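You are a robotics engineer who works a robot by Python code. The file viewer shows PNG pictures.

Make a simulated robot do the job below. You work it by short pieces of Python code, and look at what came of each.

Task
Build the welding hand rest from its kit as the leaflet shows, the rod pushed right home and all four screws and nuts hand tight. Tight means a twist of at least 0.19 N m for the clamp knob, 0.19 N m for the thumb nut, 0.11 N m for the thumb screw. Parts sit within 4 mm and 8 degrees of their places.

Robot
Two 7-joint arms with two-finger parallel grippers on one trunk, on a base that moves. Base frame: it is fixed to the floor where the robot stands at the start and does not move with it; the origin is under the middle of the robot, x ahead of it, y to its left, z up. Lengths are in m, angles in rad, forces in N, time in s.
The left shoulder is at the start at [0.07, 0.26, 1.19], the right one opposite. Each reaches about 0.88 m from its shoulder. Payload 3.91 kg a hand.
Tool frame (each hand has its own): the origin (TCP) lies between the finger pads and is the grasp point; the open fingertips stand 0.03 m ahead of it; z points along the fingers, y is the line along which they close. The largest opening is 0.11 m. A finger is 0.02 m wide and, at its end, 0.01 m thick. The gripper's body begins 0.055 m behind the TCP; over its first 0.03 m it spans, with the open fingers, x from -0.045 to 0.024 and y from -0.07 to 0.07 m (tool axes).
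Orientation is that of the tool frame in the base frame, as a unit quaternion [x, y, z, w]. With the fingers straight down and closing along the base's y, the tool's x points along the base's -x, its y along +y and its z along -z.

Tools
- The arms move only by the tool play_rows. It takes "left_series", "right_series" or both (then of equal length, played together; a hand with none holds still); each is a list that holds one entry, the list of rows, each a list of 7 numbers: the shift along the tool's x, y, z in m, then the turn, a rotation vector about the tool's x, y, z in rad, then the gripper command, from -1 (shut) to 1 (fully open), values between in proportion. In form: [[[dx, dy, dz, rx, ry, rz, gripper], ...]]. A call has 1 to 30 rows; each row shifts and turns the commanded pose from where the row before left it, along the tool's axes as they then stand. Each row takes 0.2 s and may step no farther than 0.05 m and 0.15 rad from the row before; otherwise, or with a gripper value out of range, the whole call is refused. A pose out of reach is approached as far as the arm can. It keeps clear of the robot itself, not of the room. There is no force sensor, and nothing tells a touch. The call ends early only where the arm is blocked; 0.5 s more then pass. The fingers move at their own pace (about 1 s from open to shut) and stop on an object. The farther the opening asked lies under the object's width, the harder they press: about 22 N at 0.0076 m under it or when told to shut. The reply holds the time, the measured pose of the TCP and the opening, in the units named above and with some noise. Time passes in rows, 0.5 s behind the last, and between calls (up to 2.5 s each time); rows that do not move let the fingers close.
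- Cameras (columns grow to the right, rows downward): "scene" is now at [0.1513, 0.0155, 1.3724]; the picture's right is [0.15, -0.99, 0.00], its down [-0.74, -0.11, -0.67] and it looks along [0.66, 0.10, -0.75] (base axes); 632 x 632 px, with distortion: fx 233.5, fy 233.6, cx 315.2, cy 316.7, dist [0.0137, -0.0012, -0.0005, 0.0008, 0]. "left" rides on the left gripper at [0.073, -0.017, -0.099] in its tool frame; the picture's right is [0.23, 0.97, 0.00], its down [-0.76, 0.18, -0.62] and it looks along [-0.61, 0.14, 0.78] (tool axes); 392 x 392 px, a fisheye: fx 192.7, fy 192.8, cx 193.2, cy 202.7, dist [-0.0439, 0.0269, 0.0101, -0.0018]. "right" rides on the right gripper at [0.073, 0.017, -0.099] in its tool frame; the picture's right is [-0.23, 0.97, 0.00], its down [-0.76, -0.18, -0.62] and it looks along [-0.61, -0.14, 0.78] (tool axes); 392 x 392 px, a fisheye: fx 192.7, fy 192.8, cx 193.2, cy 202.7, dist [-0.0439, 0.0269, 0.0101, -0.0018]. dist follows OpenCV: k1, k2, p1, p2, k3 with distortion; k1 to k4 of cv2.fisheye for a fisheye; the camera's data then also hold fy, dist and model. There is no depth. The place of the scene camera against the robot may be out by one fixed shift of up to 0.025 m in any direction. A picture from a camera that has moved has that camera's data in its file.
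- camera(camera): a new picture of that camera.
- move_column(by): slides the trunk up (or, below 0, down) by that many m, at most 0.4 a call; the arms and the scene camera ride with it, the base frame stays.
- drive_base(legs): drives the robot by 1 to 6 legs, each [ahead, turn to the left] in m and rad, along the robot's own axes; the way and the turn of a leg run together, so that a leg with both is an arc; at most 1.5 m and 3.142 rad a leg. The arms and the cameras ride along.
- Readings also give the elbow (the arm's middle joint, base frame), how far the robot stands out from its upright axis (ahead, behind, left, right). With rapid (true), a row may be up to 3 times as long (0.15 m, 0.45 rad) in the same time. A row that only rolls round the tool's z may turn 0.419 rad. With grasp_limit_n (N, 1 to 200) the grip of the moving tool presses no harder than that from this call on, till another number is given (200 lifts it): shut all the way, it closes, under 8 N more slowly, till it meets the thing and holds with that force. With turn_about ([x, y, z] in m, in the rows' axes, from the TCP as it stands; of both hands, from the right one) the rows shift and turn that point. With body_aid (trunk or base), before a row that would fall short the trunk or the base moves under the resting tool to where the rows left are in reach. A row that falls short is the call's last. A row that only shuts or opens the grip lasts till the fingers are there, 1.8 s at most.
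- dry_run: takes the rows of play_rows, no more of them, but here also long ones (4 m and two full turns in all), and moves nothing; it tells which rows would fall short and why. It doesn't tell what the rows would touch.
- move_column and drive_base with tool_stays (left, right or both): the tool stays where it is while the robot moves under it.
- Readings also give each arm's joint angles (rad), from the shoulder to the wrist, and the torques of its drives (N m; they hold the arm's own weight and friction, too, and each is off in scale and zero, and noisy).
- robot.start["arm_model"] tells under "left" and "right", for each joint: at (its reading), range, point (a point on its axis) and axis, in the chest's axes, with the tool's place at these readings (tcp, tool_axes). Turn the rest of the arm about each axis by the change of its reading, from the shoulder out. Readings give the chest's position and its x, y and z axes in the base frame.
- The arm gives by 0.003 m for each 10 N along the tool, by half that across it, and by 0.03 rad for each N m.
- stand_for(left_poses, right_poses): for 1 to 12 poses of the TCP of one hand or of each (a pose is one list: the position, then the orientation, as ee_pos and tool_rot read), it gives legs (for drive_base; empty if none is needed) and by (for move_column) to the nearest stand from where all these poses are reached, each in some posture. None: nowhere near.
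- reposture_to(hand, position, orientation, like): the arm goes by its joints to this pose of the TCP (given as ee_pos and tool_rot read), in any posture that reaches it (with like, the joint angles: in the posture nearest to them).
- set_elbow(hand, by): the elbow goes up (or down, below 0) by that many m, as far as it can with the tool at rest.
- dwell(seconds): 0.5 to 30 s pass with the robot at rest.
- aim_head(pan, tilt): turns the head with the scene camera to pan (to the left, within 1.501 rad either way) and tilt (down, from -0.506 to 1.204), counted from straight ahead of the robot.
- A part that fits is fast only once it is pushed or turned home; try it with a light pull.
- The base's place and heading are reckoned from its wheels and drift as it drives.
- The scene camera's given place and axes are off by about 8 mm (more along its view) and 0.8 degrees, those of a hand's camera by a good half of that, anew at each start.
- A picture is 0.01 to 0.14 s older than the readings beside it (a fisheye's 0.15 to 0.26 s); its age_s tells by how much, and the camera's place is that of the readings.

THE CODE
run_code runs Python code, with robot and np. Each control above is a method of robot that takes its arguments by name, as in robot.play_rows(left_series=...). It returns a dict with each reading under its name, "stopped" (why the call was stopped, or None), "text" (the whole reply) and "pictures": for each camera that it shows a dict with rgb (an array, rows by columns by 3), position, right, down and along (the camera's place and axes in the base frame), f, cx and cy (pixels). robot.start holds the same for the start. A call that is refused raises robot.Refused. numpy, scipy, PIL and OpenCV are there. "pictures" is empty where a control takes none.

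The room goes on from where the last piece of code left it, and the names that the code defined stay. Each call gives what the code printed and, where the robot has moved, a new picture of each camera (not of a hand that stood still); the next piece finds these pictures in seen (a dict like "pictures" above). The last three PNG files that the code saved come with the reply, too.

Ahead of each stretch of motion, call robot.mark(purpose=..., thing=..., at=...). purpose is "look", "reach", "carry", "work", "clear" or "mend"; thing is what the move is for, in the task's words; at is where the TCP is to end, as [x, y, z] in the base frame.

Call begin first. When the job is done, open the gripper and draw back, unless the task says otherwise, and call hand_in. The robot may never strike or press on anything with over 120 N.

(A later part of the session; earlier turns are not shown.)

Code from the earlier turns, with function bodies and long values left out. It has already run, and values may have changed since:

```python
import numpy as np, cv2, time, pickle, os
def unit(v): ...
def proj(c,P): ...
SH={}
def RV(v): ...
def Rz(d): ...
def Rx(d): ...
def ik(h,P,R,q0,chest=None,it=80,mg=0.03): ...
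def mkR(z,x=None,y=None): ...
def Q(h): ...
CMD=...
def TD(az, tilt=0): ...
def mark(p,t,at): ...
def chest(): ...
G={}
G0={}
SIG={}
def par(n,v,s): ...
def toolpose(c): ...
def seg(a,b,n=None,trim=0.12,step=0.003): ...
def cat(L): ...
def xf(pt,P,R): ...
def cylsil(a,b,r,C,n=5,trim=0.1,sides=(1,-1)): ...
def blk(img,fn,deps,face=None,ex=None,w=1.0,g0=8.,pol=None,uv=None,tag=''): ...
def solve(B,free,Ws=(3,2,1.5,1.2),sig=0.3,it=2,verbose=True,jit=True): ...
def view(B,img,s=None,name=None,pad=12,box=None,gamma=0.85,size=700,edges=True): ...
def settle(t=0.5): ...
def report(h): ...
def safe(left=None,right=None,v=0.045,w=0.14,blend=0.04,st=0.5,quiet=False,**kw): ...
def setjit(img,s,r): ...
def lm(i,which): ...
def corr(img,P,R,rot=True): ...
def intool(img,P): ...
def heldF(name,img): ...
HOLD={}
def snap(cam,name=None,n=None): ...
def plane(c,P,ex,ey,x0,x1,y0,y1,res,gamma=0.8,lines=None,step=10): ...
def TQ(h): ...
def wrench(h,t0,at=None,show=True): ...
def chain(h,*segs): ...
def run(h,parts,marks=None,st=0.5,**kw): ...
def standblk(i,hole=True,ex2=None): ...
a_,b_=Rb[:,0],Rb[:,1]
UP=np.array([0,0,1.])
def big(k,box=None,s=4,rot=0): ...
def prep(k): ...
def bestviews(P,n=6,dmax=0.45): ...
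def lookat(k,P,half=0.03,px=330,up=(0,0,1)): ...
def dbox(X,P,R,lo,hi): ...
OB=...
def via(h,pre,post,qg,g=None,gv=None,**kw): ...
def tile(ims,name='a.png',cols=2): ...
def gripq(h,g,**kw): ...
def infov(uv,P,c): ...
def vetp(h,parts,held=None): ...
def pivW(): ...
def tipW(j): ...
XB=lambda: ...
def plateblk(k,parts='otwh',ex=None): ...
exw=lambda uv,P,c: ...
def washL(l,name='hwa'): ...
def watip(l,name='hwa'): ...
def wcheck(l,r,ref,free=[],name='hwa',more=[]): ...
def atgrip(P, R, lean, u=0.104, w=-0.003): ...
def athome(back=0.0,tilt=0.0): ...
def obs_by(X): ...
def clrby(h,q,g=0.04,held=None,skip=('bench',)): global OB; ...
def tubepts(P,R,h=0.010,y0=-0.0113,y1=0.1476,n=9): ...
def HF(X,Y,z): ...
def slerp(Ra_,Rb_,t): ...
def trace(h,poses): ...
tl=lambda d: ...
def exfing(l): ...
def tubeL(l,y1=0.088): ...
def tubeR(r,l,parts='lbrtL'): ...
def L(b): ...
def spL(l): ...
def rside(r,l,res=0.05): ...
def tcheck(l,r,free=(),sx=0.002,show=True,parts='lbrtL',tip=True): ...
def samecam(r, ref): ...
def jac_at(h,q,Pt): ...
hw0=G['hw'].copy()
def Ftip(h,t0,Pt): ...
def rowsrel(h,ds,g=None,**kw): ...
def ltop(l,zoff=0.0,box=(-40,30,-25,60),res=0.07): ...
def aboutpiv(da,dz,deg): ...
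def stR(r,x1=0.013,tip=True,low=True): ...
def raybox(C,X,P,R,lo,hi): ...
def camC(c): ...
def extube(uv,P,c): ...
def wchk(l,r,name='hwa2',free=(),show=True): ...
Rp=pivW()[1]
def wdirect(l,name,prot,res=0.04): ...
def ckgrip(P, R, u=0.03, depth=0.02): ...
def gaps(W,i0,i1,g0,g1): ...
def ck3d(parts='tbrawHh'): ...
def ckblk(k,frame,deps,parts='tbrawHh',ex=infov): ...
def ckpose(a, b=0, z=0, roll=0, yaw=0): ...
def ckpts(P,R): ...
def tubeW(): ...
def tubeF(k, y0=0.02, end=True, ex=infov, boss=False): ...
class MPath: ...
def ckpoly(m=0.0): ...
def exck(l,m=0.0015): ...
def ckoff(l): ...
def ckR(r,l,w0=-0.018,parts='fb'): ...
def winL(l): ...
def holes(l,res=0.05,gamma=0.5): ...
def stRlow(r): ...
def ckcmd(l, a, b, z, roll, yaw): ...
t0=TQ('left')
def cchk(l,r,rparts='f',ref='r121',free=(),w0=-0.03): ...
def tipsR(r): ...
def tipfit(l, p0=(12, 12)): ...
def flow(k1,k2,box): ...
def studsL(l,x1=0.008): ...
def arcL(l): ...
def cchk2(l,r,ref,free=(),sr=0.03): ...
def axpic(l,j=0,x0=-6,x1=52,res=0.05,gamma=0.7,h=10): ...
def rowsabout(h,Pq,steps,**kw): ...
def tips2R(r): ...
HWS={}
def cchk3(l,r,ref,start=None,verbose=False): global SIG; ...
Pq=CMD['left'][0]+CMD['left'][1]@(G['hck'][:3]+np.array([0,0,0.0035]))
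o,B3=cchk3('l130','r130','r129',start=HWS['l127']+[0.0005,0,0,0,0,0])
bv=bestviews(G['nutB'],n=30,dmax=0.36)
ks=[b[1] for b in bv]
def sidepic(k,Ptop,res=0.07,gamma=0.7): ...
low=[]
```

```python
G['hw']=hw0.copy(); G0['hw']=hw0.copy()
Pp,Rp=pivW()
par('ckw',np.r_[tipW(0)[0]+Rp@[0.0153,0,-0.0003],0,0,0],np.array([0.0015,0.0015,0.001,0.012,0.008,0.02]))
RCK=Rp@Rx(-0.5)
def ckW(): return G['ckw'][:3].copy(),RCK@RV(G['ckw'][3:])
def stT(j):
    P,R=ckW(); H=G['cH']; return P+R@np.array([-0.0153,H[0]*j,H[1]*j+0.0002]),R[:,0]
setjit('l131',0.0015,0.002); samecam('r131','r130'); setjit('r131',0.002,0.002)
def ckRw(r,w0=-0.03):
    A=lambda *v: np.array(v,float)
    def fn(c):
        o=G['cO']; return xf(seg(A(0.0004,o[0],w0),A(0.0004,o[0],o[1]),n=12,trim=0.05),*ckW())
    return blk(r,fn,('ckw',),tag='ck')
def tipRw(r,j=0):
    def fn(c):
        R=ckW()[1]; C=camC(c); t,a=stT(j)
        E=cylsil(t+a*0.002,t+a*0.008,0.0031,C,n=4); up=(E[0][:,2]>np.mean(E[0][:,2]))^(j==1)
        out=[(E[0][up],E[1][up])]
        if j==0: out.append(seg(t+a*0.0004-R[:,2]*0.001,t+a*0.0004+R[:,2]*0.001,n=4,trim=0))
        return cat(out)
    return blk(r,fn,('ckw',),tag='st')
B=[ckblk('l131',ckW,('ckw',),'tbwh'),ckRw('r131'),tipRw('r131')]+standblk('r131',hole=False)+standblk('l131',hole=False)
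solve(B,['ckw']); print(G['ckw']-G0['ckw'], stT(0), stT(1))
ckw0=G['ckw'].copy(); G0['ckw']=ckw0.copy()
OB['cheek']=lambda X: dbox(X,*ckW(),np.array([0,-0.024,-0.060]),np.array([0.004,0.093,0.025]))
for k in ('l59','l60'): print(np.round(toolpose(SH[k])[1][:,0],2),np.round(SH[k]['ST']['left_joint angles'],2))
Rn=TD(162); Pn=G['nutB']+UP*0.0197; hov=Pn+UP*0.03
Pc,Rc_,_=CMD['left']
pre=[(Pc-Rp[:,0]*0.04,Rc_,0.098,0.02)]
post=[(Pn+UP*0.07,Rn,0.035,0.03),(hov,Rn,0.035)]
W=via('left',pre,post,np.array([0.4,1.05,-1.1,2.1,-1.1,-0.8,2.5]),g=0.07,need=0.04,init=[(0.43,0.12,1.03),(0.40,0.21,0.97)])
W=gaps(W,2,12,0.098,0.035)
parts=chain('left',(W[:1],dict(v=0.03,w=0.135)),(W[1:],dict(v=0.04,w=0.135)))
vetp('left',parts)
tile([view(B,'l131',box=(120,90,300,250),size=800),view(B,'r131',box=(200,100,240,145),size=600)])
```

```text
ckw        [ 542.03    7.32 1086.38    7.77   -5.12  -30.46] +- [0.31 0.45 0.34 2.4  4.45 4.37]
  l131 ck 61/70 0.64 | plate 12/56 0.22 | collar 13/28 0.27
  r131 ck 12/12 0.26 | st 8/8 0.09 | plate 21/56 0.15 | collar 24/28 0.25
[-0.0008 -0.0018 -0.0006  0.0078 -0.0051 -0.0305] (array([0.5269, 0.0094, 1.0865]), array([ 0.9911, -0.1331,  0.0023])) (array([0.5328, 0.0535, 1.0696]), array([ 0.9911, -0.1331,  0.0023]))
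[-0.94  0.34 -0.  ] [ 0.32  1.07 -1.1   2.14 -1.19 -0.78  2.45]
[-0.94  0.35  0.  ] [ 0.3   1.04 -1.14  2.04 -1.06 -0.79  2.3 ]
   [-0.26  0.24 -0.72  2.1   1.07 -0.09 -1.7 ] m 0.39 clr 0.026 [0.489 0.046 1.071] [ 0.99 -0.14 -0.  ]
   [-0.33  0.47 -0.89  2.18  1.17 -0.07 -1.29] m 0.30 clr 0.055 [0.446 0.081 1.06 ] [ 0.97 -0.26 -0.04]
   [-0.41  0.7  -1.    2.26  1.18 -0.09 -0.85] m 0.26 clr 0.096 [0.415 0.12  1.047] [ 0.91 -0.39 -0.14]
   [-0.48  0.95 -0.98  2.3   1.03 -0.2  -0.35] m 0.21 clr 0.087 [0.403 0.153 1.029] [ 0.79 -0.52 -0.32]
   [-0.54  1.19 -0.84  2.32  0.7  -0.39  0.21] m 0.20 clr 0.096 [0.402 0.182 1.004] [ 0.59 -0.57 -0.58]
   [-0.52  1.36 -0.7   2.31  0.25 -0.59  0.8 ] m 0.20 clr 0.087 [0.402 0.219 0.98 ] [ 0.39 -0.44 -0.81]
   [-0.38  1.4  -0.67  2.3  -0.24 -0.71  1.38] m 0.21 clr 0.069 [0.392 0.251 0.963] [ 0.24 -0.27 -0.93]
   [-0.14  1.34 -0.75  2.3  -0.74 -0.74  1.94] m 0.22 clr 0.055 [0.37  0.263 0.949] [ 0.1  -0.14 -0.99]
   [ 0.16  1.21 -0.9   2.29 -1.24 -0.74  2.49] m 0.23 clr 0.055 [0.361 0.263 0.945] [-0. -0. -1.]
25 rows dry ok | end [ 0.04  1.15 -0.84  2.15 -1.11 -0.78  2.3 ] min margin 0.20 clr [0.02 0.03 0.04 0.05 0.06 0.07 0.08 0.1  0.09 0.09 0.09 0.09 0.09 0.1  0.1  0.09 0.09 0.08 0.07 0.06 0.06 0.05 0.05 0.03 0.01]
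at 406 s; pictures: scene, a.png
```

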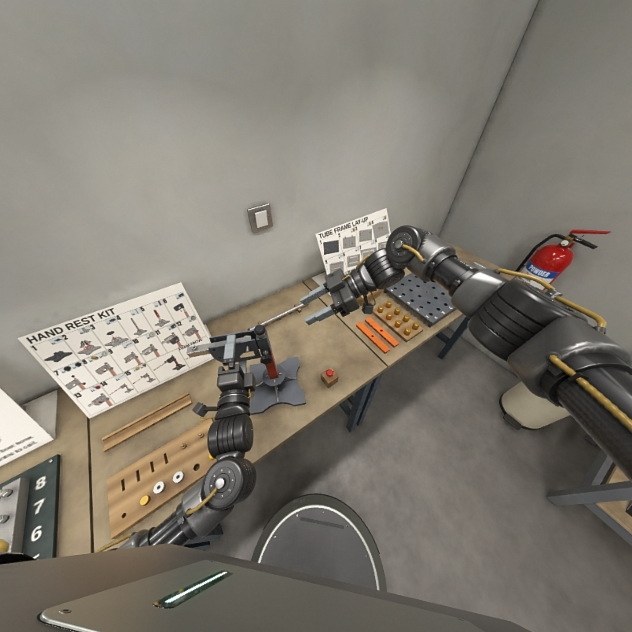

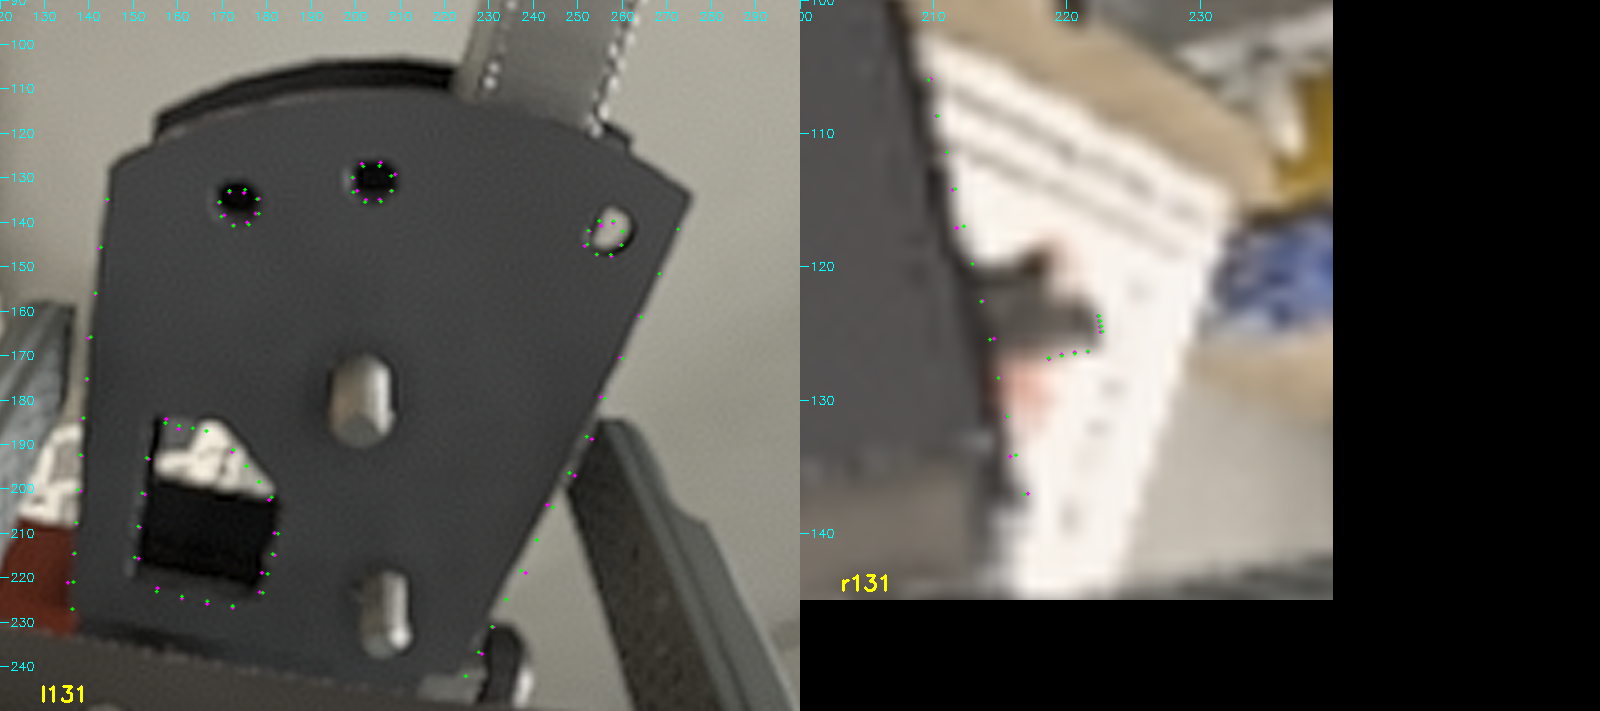

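```python
G['ckw'][3:]=[0.004,0,-0.01]; G0['ckw']=G['ckw'].copy()
run('left',parts,{0:('clear','front cheek',W[0][0]),1:('reach','thumb nut',hov)})
snap('left','l132');snap('right','r132');snap('scene','s132')
setjit('l132',0.002,0.002)
B=L(lm('l132',['nutA','nutB']))
solve(B,[]); print(G['j_l132'])
tile([view(B,'l132',box=(130,110,290,230),size=900),lookat('s132',tipW(0)[0]+b_*0.03,0.08,500),lookat('r132',tipW(0)[0],0.04,500)],cols=3)
```

```text
left P [0.3616 0.2628 0.9025] err mm [ 0.9  0.1 -2. ] (read [ 1.7 -2.2 -0.3] ) rot err deg [-0.12 -0.18 -0.12] gap 0.0355 
   q [ 0.06  1.15 -0.86  2.15 -1.09 -0.78  2.29] tq [ 4.98 10.97  6.5   5.27  0.01  0.11 -0.05]
  l132 nutA 16/16 0.13 | nutB 16/16 0.18
[-0.0004 -0.0006  0.0002 -0.      0.0001 -0.0003]
at 413 s; pictures: scene, left, a.png
```

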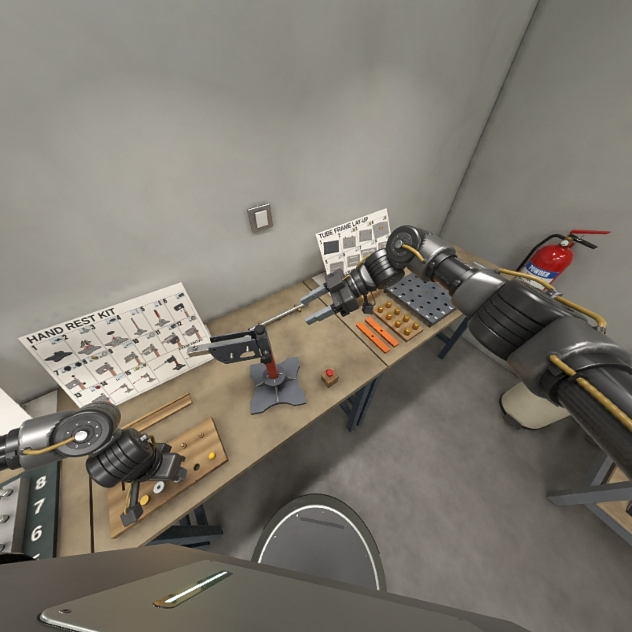

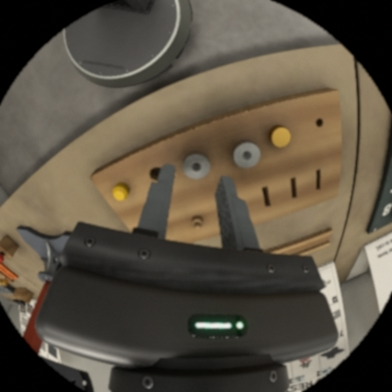

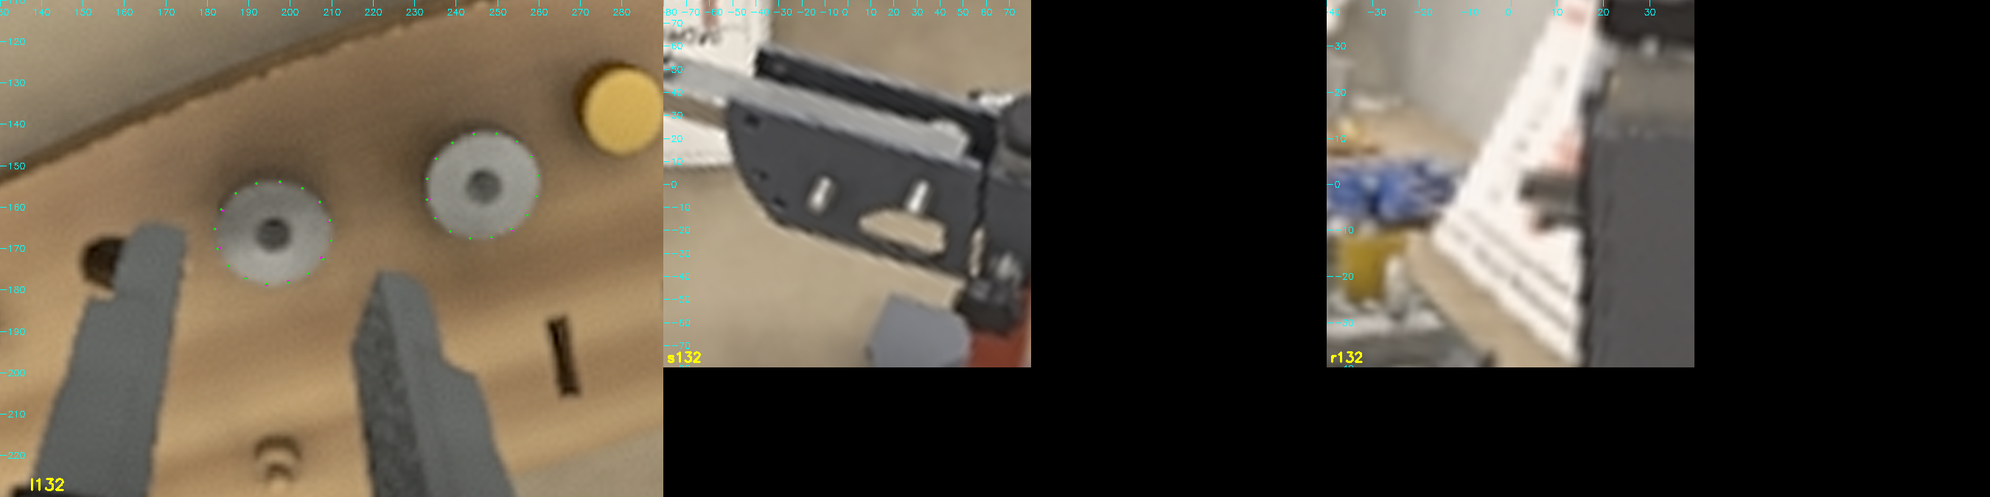

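```python
Pn=G['nutB']+UP*0.0200
Pk,Rk=corr('l132',Pn,Rn)
print(Pk-Pn)
mark('reach','thumb nut',Pk)
safe(left=[(Pk,Rk,0.034)],v=0.02)
snap('left','l133')
setjit('l133',0.002,0.002)
B=L(lm('l133',['nutA','nutB']))
solve(B,[]); prep('l133'); print(G['j_l133'],intool('l133',G['nutB'])*1000)
tile([view(B,'l133',box=(150,140,290,230),size=900)])
```

```text
[-0.0024  0.0004  0.0008]
left P [0.3583 0.2627 0.8737] err mm [-0.  -0.3 -1.9] (read [ 1.1 -1.4 -2.2] ) rot err deg [-0.34 -0.14 -0.  ] gap 0.0339 
   q [ 0.01  1.11 -0.87  2.06 -0.98 -0.79  2.17] tq [ 4.73 10.61  6.29  5.33 -0.04  0.1   0.  ]
  l133 nutA 16/16 0.21 | nutB 16/16 0.25
[-0.0002 -0.0009  0.0013  0.0002 -0.0002 -0.0004] [-0.169   0.1844 20.3698]
at 414 s; pictures: scene, left, a.png
```

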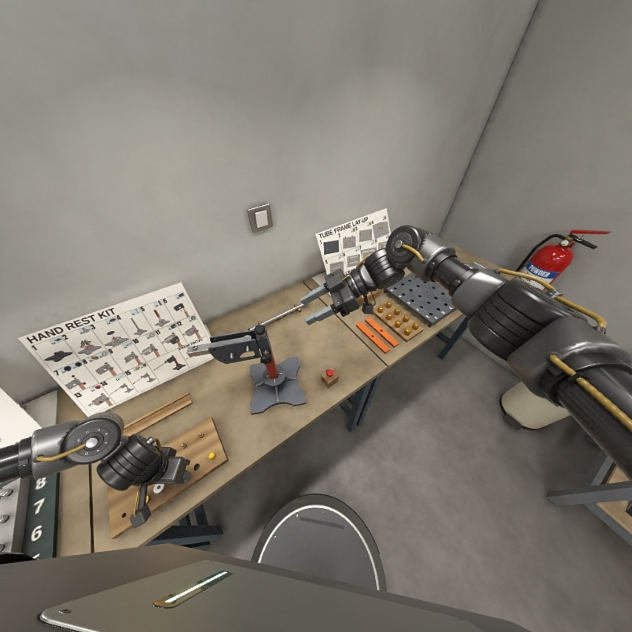

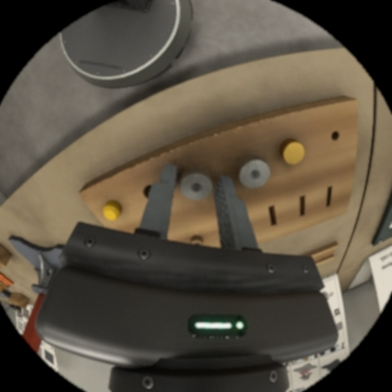

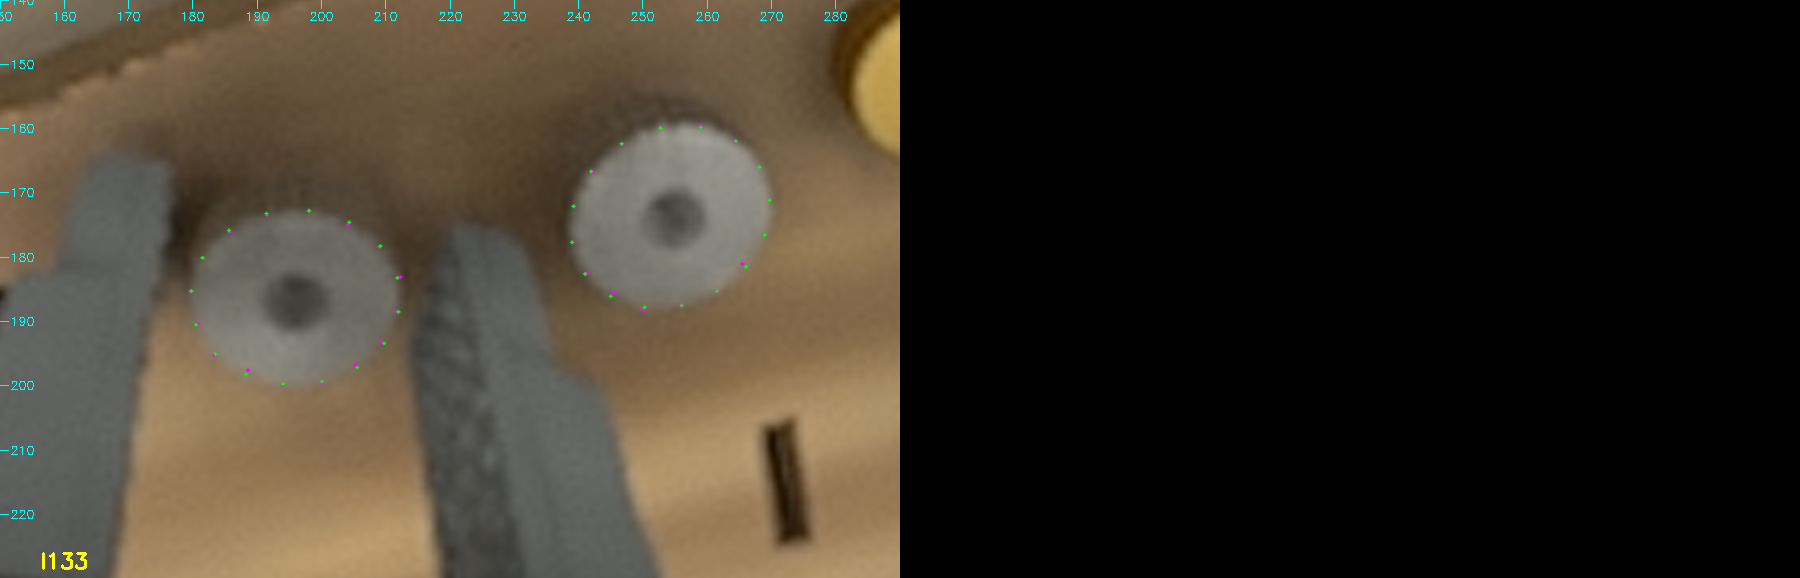

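```python
t0=TQ('left')
gripq('left',0.0)
settle(); report('left'); wrench('left',t0)
snap('left','l134')
par('nuS',np.array([0.0125,0.009,0.015,0.007,0.0038]),np.array([0.0002,0.001,0.001,0.001,0.0003]))
def nutL(l,name):
    def fn(c):
        P,R=heldF(name,l); s=G['nuS']; th=np.radians(np.r_[np.linspace(-50,50,9),np.linspace(130,230,9)]); t2=np.linspace(0,2*np.pi,12,endpoint=False)
        E=[(np.c_[s[0]*np.cos(th),s[0]*np.sin(th),0*th],np.c_[-np.sin(th),np.cos(th),0*th]),(np.c_[s[4]*np.cos(t2),s[4]*np.sin(t2),0*t2],np.c_[-np.sin(t2),np.cos(t2),0*t2])]
        return xf(cat(E),P,R)
    return blk(l,fn,(name,'nuS'),tag='nut',g0=4.0)
def holdnut(name,l,z=0.0203):
    par(name,np.array([0,0,z,0,0,0.]),np.array([0.001,0.0004,0.0005,0.004,0.004,1e-4])); HOLD[name]=np.eye(3)
    B=[nutL(l,name)]; solve(B,[name],jit=False); return B
print(HOLD['hwa'])
B=holdnut('hn1','l134')
def nutpose(j,gap,ang,name):
    t,a=stT(j); e=unit(np.cross(UP,a)); x=e*np.cos(np.radians(ang))+np.cross(a,e)*np.sin(np.radians(ang))
    R=mkR(a,x=x); return t-a*(gap+G['nuS'][2])-R@G[name][:3],R
Phov,Rhov=nutpose(0,0.010,106,'hn1')
qg=np.array([-0.17,0.18,-0.8,2.09,1.17,-0.11,2.6])
print(ik('left',Phov,Rhov,qg,chest()))
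Pc,Rc_,_=CMD['left']
pre=[(Pc+UP*0.035,Rc_,0.0,0.02)]
post=[(Phov-Rhov[:,2]*0.025,Rhov,0.0,0.02),(Phov,Rhov,0.0)]
W=via('left',pre,post,qg,g=0.025,need=0.04,init=[(0.40,0.20,0.98),(0.42,0.09,1.03)])
parts=chain('left',(W[:1],dict(v=0.02,w=0.135)),(W[1:-1],dict(v=0.04,w=0.135)),(W[-1:],dict(v=0.018,w=0.135)))
vetp('left',parts)
tile([view(B,'l134',box=(165,155,230,215),size=700)])
```

```text
left P [0.3584 0.2629 0.8735] err mm [ 0.2 -0.1 -2.1] (read [ 1.3 -1.3 -2.5] ) rot err deg [-0.35 -0.13 -0.  ] gap 0.0234 
   q [ 0.01  1.11 -0.87  2.06 -0.98 -0.79  2.16] tq [ 4.98 10.37  6.31  5.3   0.01  0.08 -0.02]
   push N [ 0.2 -0.2 -0.5] Nm [ 0.01 -0.01 -0.02] dtq [ 0.25 -0.24  0.02 -0.03  0.05 -0.02 -0.02]
[[-0.4947  0.8691  0.0008]
 [ 0.8691  0.4947  0.0031]
 [ 0.0023  0.0022 -1.    ]]
hn1        [-0.6   0.33 20.6  -0.37  1.68 -0.  ] +- [0.26 0.11 0.4  3.94 3.84 0.1 ]
  l134 nut 30/30 0.35
(array([-0.1866,  0.1695, -0.8136,  2.1049,  1.1752, -0.0951,  2.5928]), np.float64(4.6988043893072824e-07))
   [ 0.06  1.16 -0.86  2.18 -1.13 -0.78  2.34] m 0.33 clr 0.021 [0.358 0.263 0.911] [-0.  0. -1.]
   [ 0.02  1.33 -0.85  2.25 -0.83 -0.57  2.44] m 0.27 clr 0.054 [0.369 0.251 0.948] [-0.02 -0.19 -0.98]
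   [-0.02  1.45 -0.87  2.3  -0.5  -0.38  2.52] m 0.21 clr 0.090 [0.378 0.217 0.987] [ 0.   -0.42 -0.91]
   [-0.08  1.47 -0.95  2.32 -0.11 -0.22  2.58] m 0.20 clr 0.120 [0.384 0.169 1.018] [ 0.07 -0.67 -0.74]
   [-0.13  1.37 -1.07  2.3   0.31 -0.12  2.61] m 0.22 clr 0.115 [0.392 0.128 1.036] [ 0.25 -0.83 -0.5 ]
   [-0.19  1.16 -1.15  2.25  0.68 -0.05  2.62] m 0.26 clr 0.096 [0.402 0.098 1.045] [ 0.48 -0.83 -0.26]
   [-0.23  0.86 -1.11  2.21  0.92 -0.02  2.61] m 0.30 clr 0.076 [0.414 0.062 1.057] [ 0.71 -0.7  -0.06]
   [-0.26  0.5  -0.97  2.18  1.04 -0.02  2.59] m 0.34 clr 0.053 [0.435 0.028 1.078] [ 0.89 -0.45  0.05]
   [-0.29  0.11 -0.76  2.14  1.09 -0.03  2.56] m 0.37 clr 0.029 [0.457 0.017 1.088] [ 0.99 -0.11 -0.  ]
29 rows dry ok | end [-0.28  0.06 -0.64  2.11  0.96 -0.07  2.57] min margin 0.20 clr [0.   0.02 0.03 0.04 0.05 0.07 0.08 0.1  0.11 0.12 0.12 0.12 0.11 0.11 0.11 0.1  0.1  0.09 0.08 0.07 0.07 0.06 0.05 0.04 0.04 0.03 0.03 0.02 0.01]
at 416 s; pictures: scene, left, a.png
```

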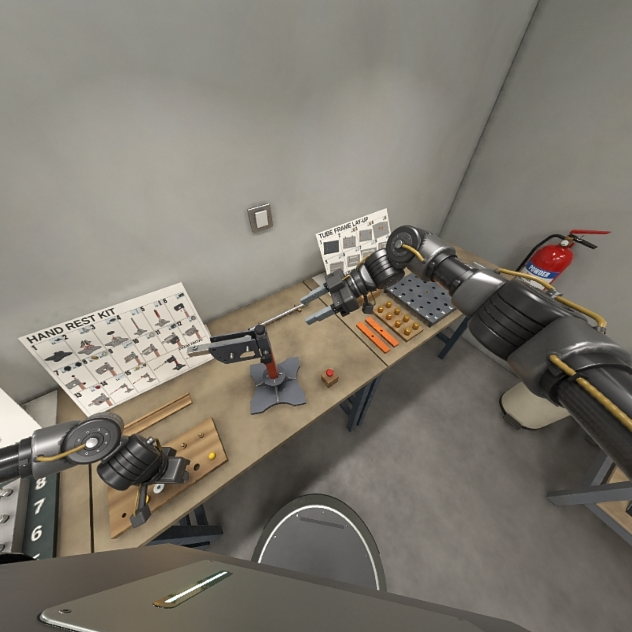

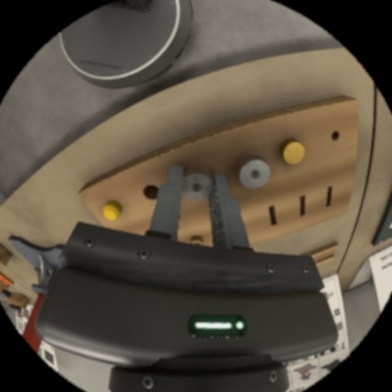

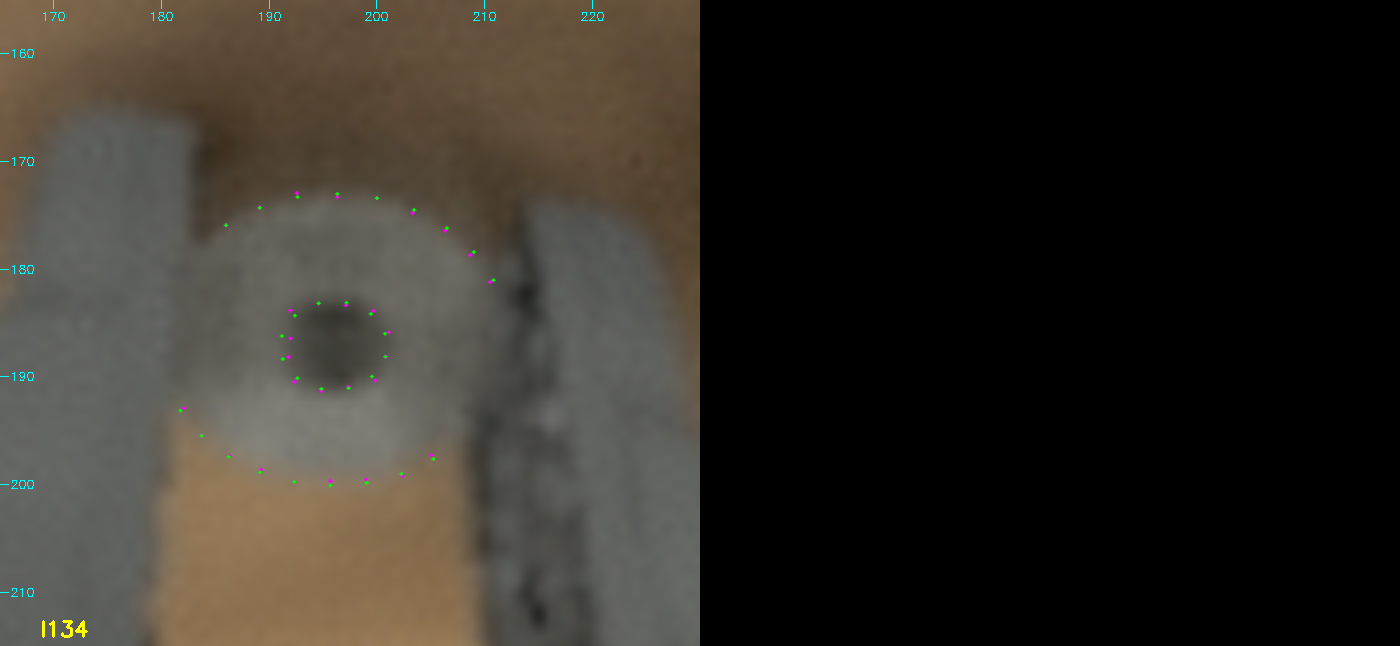

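```python
run('left',parts,{0:('carry','thumb nut',Phov)})
snap('left','l135');snap('right','r135')
tile([big('l135',(60,60,300,250),4),lookat('r135',stT(0)[0],0.04,800)])
```

```text
left P [0.4834 0.0136 1.0879] err mm [ 1.9 -0.8  0.5] (read [ 3.  -1.2 -0.4] ) rot err deg [ 0.11 -0.28 -0.01] gap 0.0234 
   q [-0.28  0.07 -0.65  2.11  0.97 -0.06  2.57] tq [ 2.31 -0.72  0.31  8.47 -0.5   0.87 -0.04]
at 422 s; pictures: scene, left, a.png
```

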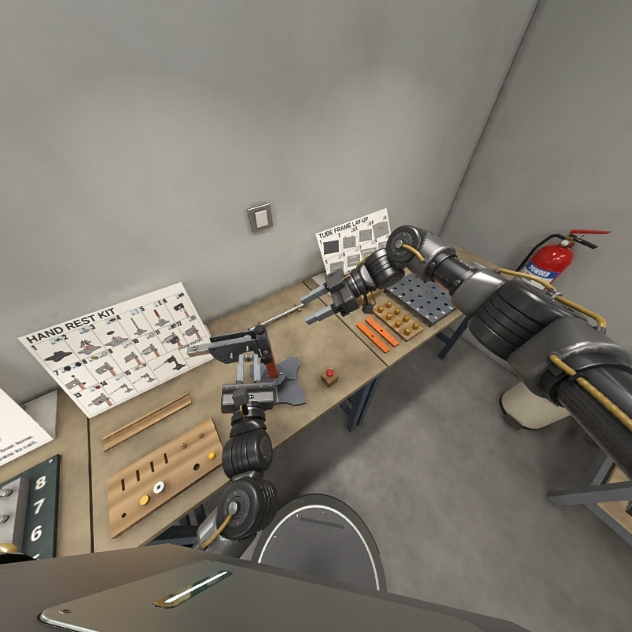

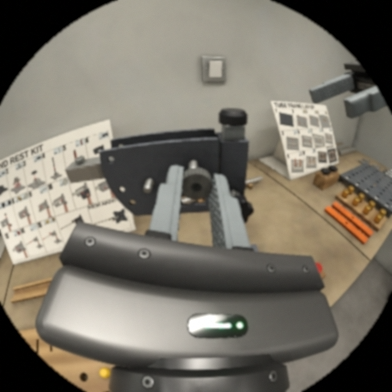

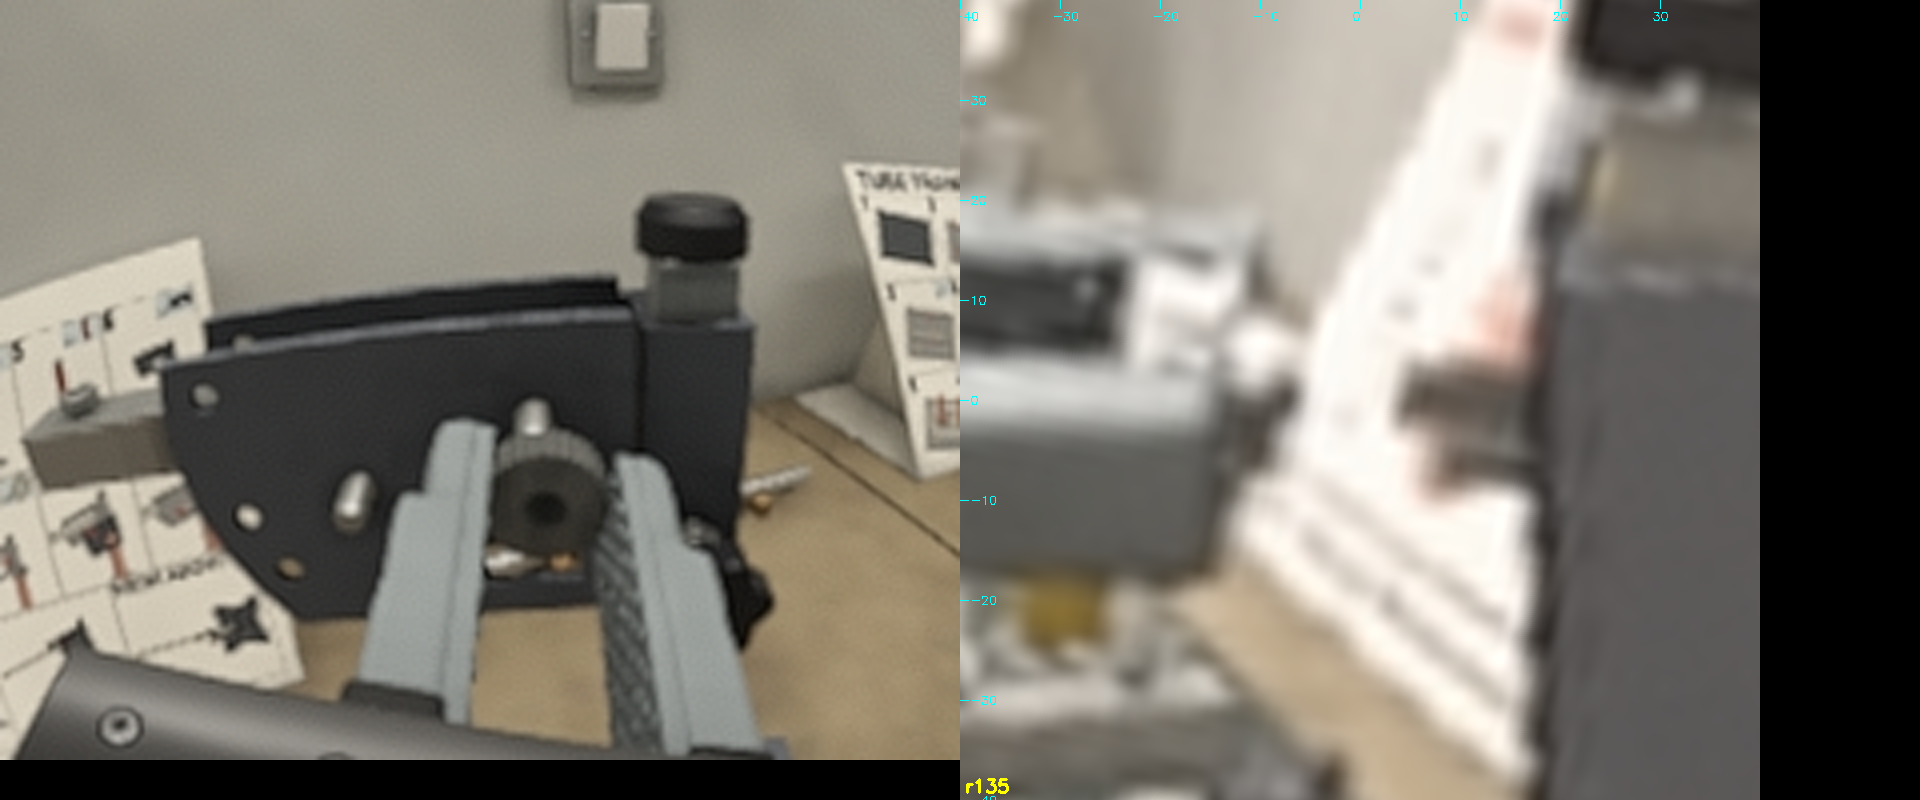

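```python
def exhand(l,name,m=0.002):
    # hidden by the fingers, the gripper's body or the held nut (left camera)
    def ex(uv,P,c):
        Pt,Rt=toolpose(SH[l]); C=camC(c); g=SH[l]['ST']['left_finger_gap']/2; h=np.zeros(len(P),bool); A=np.array
        for s in (1,-1):
            for lo,hi in ((A([-0.010,g,0.0]),A([0.010,g+0.011,0.030])),(A([-0.012,g,-0.06]),A([0.012,g+0.019,0.008]))):
                lo=lo-m; hi=hi+m
                if s<0: lo[1],hi[1]=-hi[1],-lo[1]
                h|=raybox(C,P,Pt,Rt,lo,hi)
        if name:
            Pn,Rn=heldF(name,l); r=G['nuS'][0]*0.85+m
            for a in (0,45): h|=raybox(C,P,Pn,Rn@Rz(a),A([-r,-r,-m]),A([r,r,0.009+m]))
        return h|infov(uv,P,c)
    return ex
def studsLw(l,ex,which=(0,1),tips=(1,)):
    def fn(c):
        C=camC(c); r,ch,rt=G['stL']; E=[]
        for j in which:
            t,a=stT(j)
            E.append(cylsil(t+a*0.003,t+a*0.0145,r-0.0003,C,n=8))
            if j in tips:
                e1=unit((t-C)-a*((t-C)@a)); e2=np.cross(a,e1); th=np.radians(np.linspace(-40,40,7))
                E.append((t+a*ch+rt*(np.outer(np.cos(th),e1)+np.outer(np.sin(th),e2)),np.outer(-np.sin(th),e1)+np.outer(np.cos(th),e2)))
        return cat(E)
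    return blk(l,fn,('ckw',),tag='studs',g0=5.0,ex=ex)
def hubR(r,l,name):
    def fn(c):
        P,R=heldF(name,l); s=G['nuS']; a=R[:,2]; C=camC(c)
        E=cylsil(P+a*0.0105,P+a*(s[2]-0.001),s[3],C,n=4); lo=E[0][:,2]<np.mean(E[0][:,2])
        v=unit((C-P)-a*((C-P)@a)); dn=np.cross(a,v); dn*=-np.sign(dn[2]); th=np.radians(np.linspace(20,70,4))
        # near or far rim, whichever bounds the end
        sg=1 if (C-(P+a*s[2]))@a<0 else -1
        e1=v*sg; pts=P+a*s[2]+s[3]*(np.outer(np.cos(th),e1)+np.outer(np.sin(th),dn)); tg=np.outer(-np.sin(th),e1)+np.outer(np.cos(th),dn)
        return cat([(E[0][lo],E[1][lo]),(pts,tg)])
    return blk(r,fn,(name,'nuS','j_'+l),tag='hub')
def nchk(l,r,name,j,ref,free=(),show=True,parts='abth',hub=True,studs=(0,1),tips=None):
    setjit(l,0.0015,0.002); nutL(l,name)
    if 'j_'+r not in G: samecam(r,ref)
    setjit(r,0.002,0.002)
    ex=exhand(l,name)
    B=[ckblk(l,ckW,('ckw',),parts,ex=ex),studsLw(l,ex,studs,(1-j,) if tips is None else tips),ckRw(r)]+standblk(r,hole=False)
    if hub: B+=[hubR(r,l,name),tipRw(r,j)]
    solve(B,['ckw']+list(free)); prep(l)
    P,R=heldF(name,l); t,a=stT(j); Rc=ckW()[1]
    o=(P+R[:,2]*G['nuS'][2]-t)@Rc*1000
    print('hub end from tip (a,b,z)',np.round(o,2),'tilt b,z',np.round(np.degrees((R[:,2]@Rc)[1:]),2),'cheek',np.round((G['ckw']-G0['ckw'])*1000,1))
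    if show: tile([view(B,l,box=(90,120,260,230),size=1200),view(B,r,box=(205,105,245,145),size=700)])
    return o,B
o,B=nchk('l135','r135','hn1',0,'r131')
```

```text
ckw        [ 541.94    8.13 1086.27   10.22  -20.84   -8.02] +- [0.4  1.05 0.47 3.51 4.51 5.3 ]
  l135 ck 50/62 0.65 | studs 8/39 1.01
  r135 ck 12/12 0.29 | plate 21/56 0.14 | collar 23/28 0.27 | hub 7/8 0.58 | st 8/8 0.34
hub end from tip (a,b,z) [-6.18 -1.47  0.02] tilt b,z [-0.27 -0.99] cheek [ -0.1   0.8  -0.1   6.2 -20.8   2. ]
at 422 s; pictures: a.png
```

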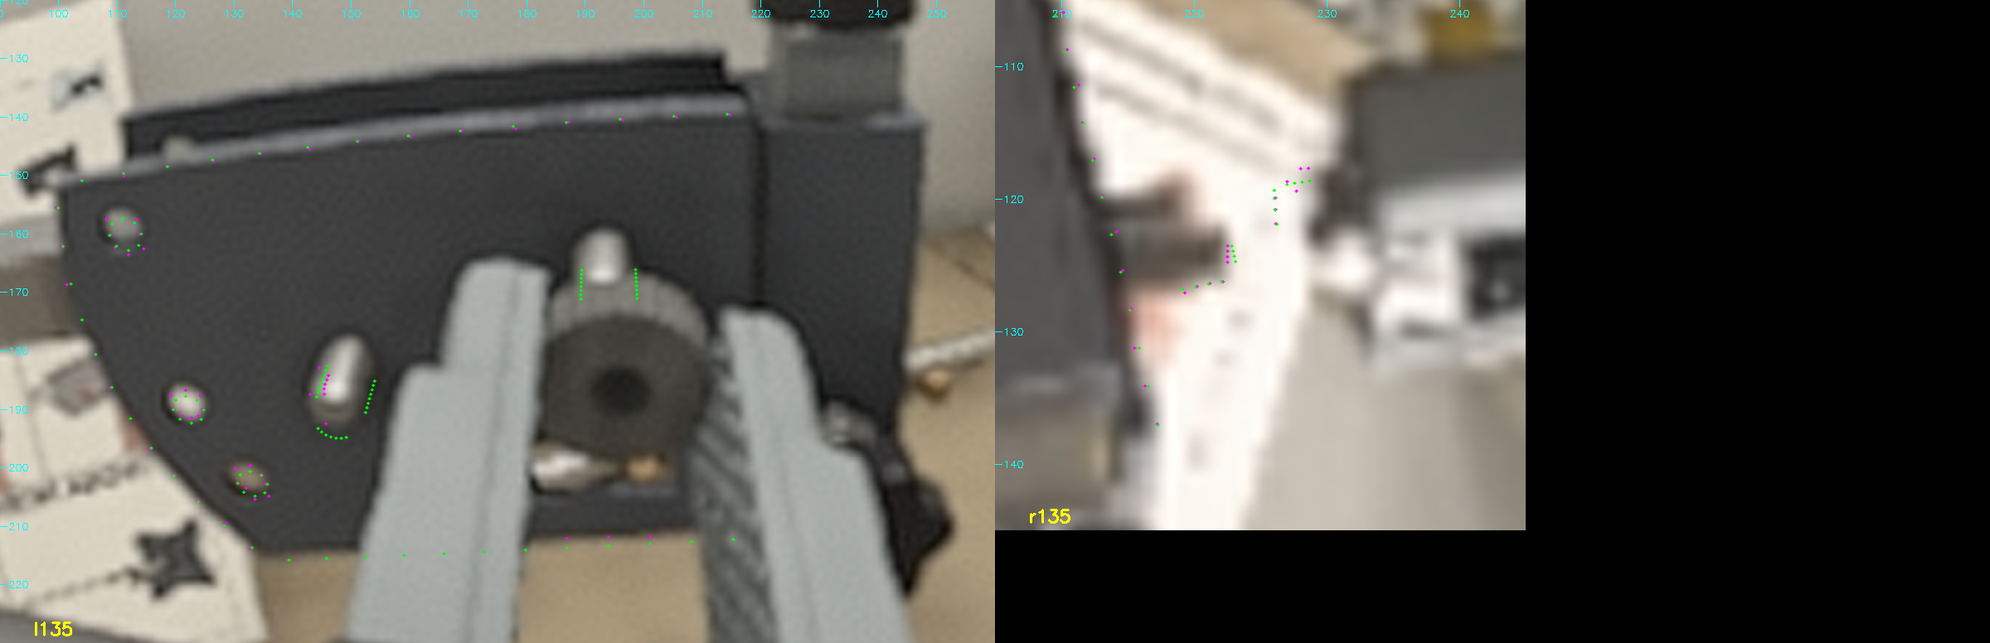

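```python
from scipy.optimize import least_squares
def initpts(l,fnP,uv,names,sig=0.5):
    uv=np.array(uv,float); x0=np.concatenate([G[n] for n in names]); ln=np.cumsum([0]+[len(G[n]) for n in names])
    def f(x):
        for i,n in enumerate(names): G[n]=x[ln[i]:ln[i+1]].copy()
        prep(l); r=((proj(SH[l],fnP())-uv)/sig).ravel()
        return np.r_[r,np.concatenate([(G[n]-G0[n])/SIG[n] for n in names])]
    s=least_squares(f,x0,x_scale=1e-3,diff_step=None); r=f(s.x); print('init res px',np.round(r[:uv.size]*sig,1))
def ckkey():
    P,R=ckW(); Pn=G['cP']; H=G['cH']
    return P+np.array([[0.001,Pn[0],Pn[1]],[0.001,Pn[2],Pn[3]],[0.001,Pn[4],Pn[5]],[0,H[0],H[1]],[-0.0153,H[0],H[1]],[0,0,0]])@R.T
G['ckw']=G0['ckw'].copy(); G['j_l135'][:]=0
SIG['ckw']=np.array([0.002,0.002,0.001,0.008,0.006,0.015])
initpts('l135',ckkey,[(111,158.5),(122,189),(132.5,201.5),(149.7,181.5),(146.6,189.5),(193.2,163)],['ckw','j_l135'])
print(np.round((G['ckw']-G0['ckw'])*1000,1),np.round(G['j_l135']*1000,1))
samecam('r135','r131')
o,B=nchk('l135','r135','hn1',0,'r131',hub=False)
print(np.round(G['j_l135']*1000,1))
B+=[hubR('r135','l135','hn1'),tipRw('r135')]
tile([view(B,'l135',box=(90,120,260,230),size=1200),view(B,'r135',box=(205,105,245,145),size=700)])
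```

```text
init res px [ 0.1 -0.2 -0.2 -0.4  0.3 -0.1 -0.1  0.1  0.2  0.6 -0.1  0.1]
[ 1.   1.2  0.7 -3.2  1.4 10.3] [-0.6 -0.7 -1.5  0.1  0.3 -0.4]
ckw        [ 541.77    8.44 1087.2     3.2     1.69    3.72] +- [0.41 1.22 0.84 2.88 3.53 4.77]
  l135 ck 53/62 0.34 | studs 13/39 0.16
  r135 ck 12/12 0.24 | plate 21/56 0.15 | collar 23/28 0.27
hub end from tip (a,b,z) [-7.52 -1.59 -2.89] tilt b,z [-0.92  0.38] cheek [-0.3  1.1  0.8 -0.8  1.7 13.7]
[-2.  -0.5 -1.8 -0.   0.2 -0.5]
at 422 s; pictures: a.png
```

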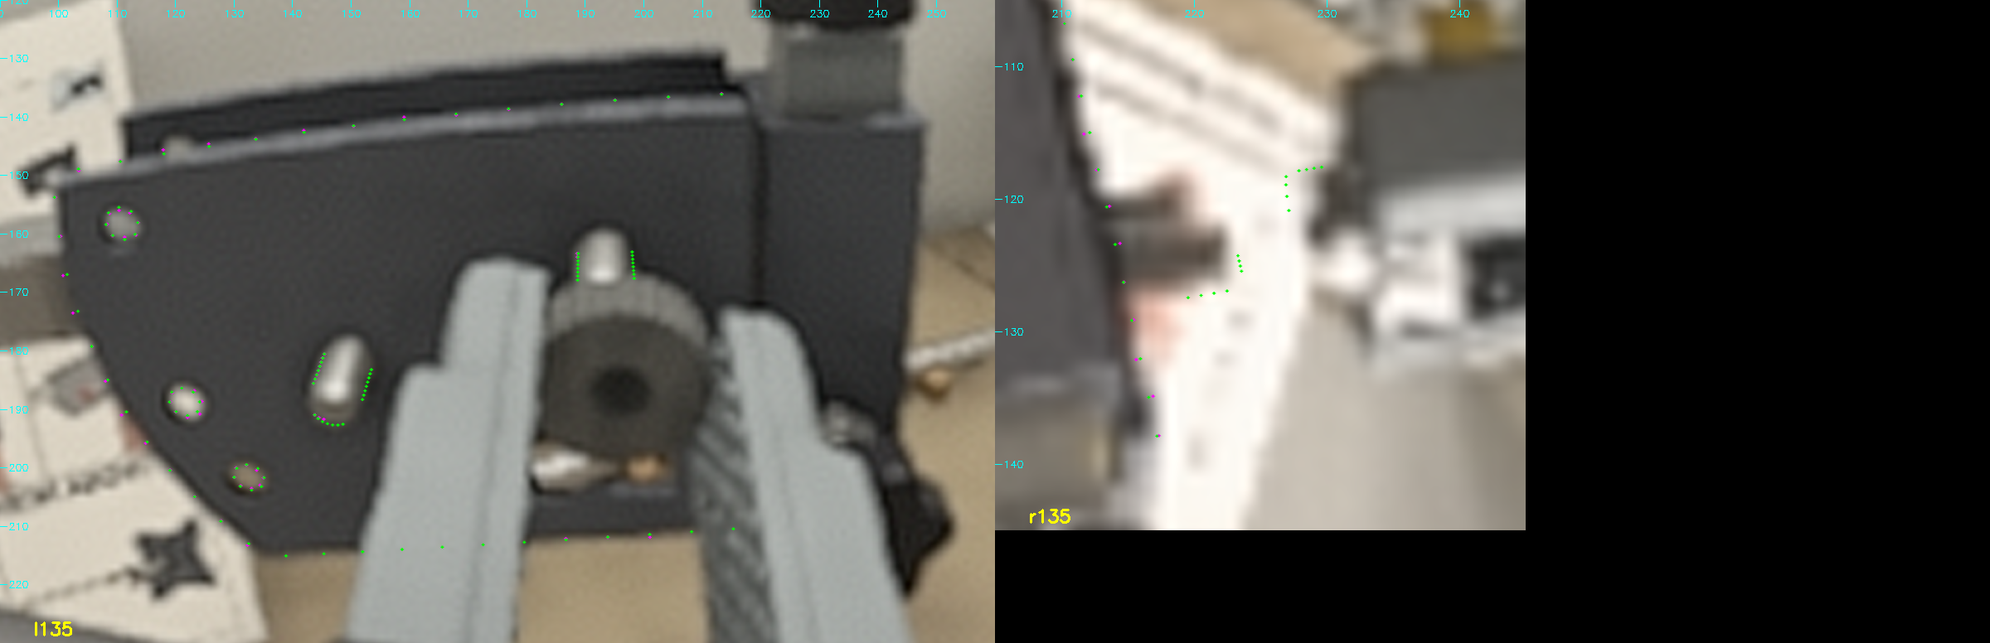

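```python
G['ckw']=G0['ckw'].copy(); G['j_l135'][:]=0
initpts('l135',ckkey,[(111,158.5),(122,189),(132.5,201.5),(149.7,181.5),(146.6,189.5),(193.2,163)],['ckw','j_l135'])
samecam('r135','r131')
l,r='l135','r135'; ex=exhand(l,'hn1',0.001)
B=[ckblk(l,ckW,('ckw',),'abh',ex=ex),studsLw(l,ex,(0,1),(1,)),ckRw(r),tipRw(r)]+standblk(r,hole=False)
solve(B,['ckw']); prep(l); prep(r)
def noff(l,name,j):
    P,R=heldF(name,l); t,a=stT(j); Rc=ckW()[1]
    o=(P+R[:,2]*G['nuS'][2]-t)@Rc*1000
    print('hub end from tip (a,b,z)',np.round(o,2),'tilt b,z',np.round(np.degrees((R[:,2]@Rc)[1:]),2),'cheek',np.round((G['ckw']-G0['ckw'])*1000,1),'jit',np.round(G['j_'+l]*1000,1)); return o
noff(l,'hn1',0)
def nside(r,j=0,box=(-30,20,-16,16),res=0.05,gamma=1.0):
    prep(r); t,a=stT(j); Rc=ckW()[1]; return plane(SH[r],t,a,Rc[:,2],*box,res,gamma=gamma,step=2)
tile([view(B,'l135',box=(90,120,260,230),size=1000),nside('r135')])
```

```text
init res px [ 0.1 -0.2 -0.2 -0.4  0.3 -0.1 -0.1  0.1  0.2  0.6 -0.1  0.1]
ckw        [ 542.15    8.64 1086.5     5.12   -1.02    0.96] +- [0.47 1.18 0.5  3.75 3.81 4.67]
  l135 ck 40/48 0.36 | studs 19/39 0.47
  r135 ck 12/12 0.22 | st 8/8 0.45 | plate 21/56 0.13 | collar 23/28 0.21
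hub end from tip (a,b,z) [-7.88 -1.91 -2.21] tilt b,z [-0.79  0.2 ] cheek [ 0.1  1.3  0.1  1.1 -1.  11. ] jit [-1.9 -0.4 -1.8 -0.1  0.8 -0.9]
at 422 s; pictures: a.png
```

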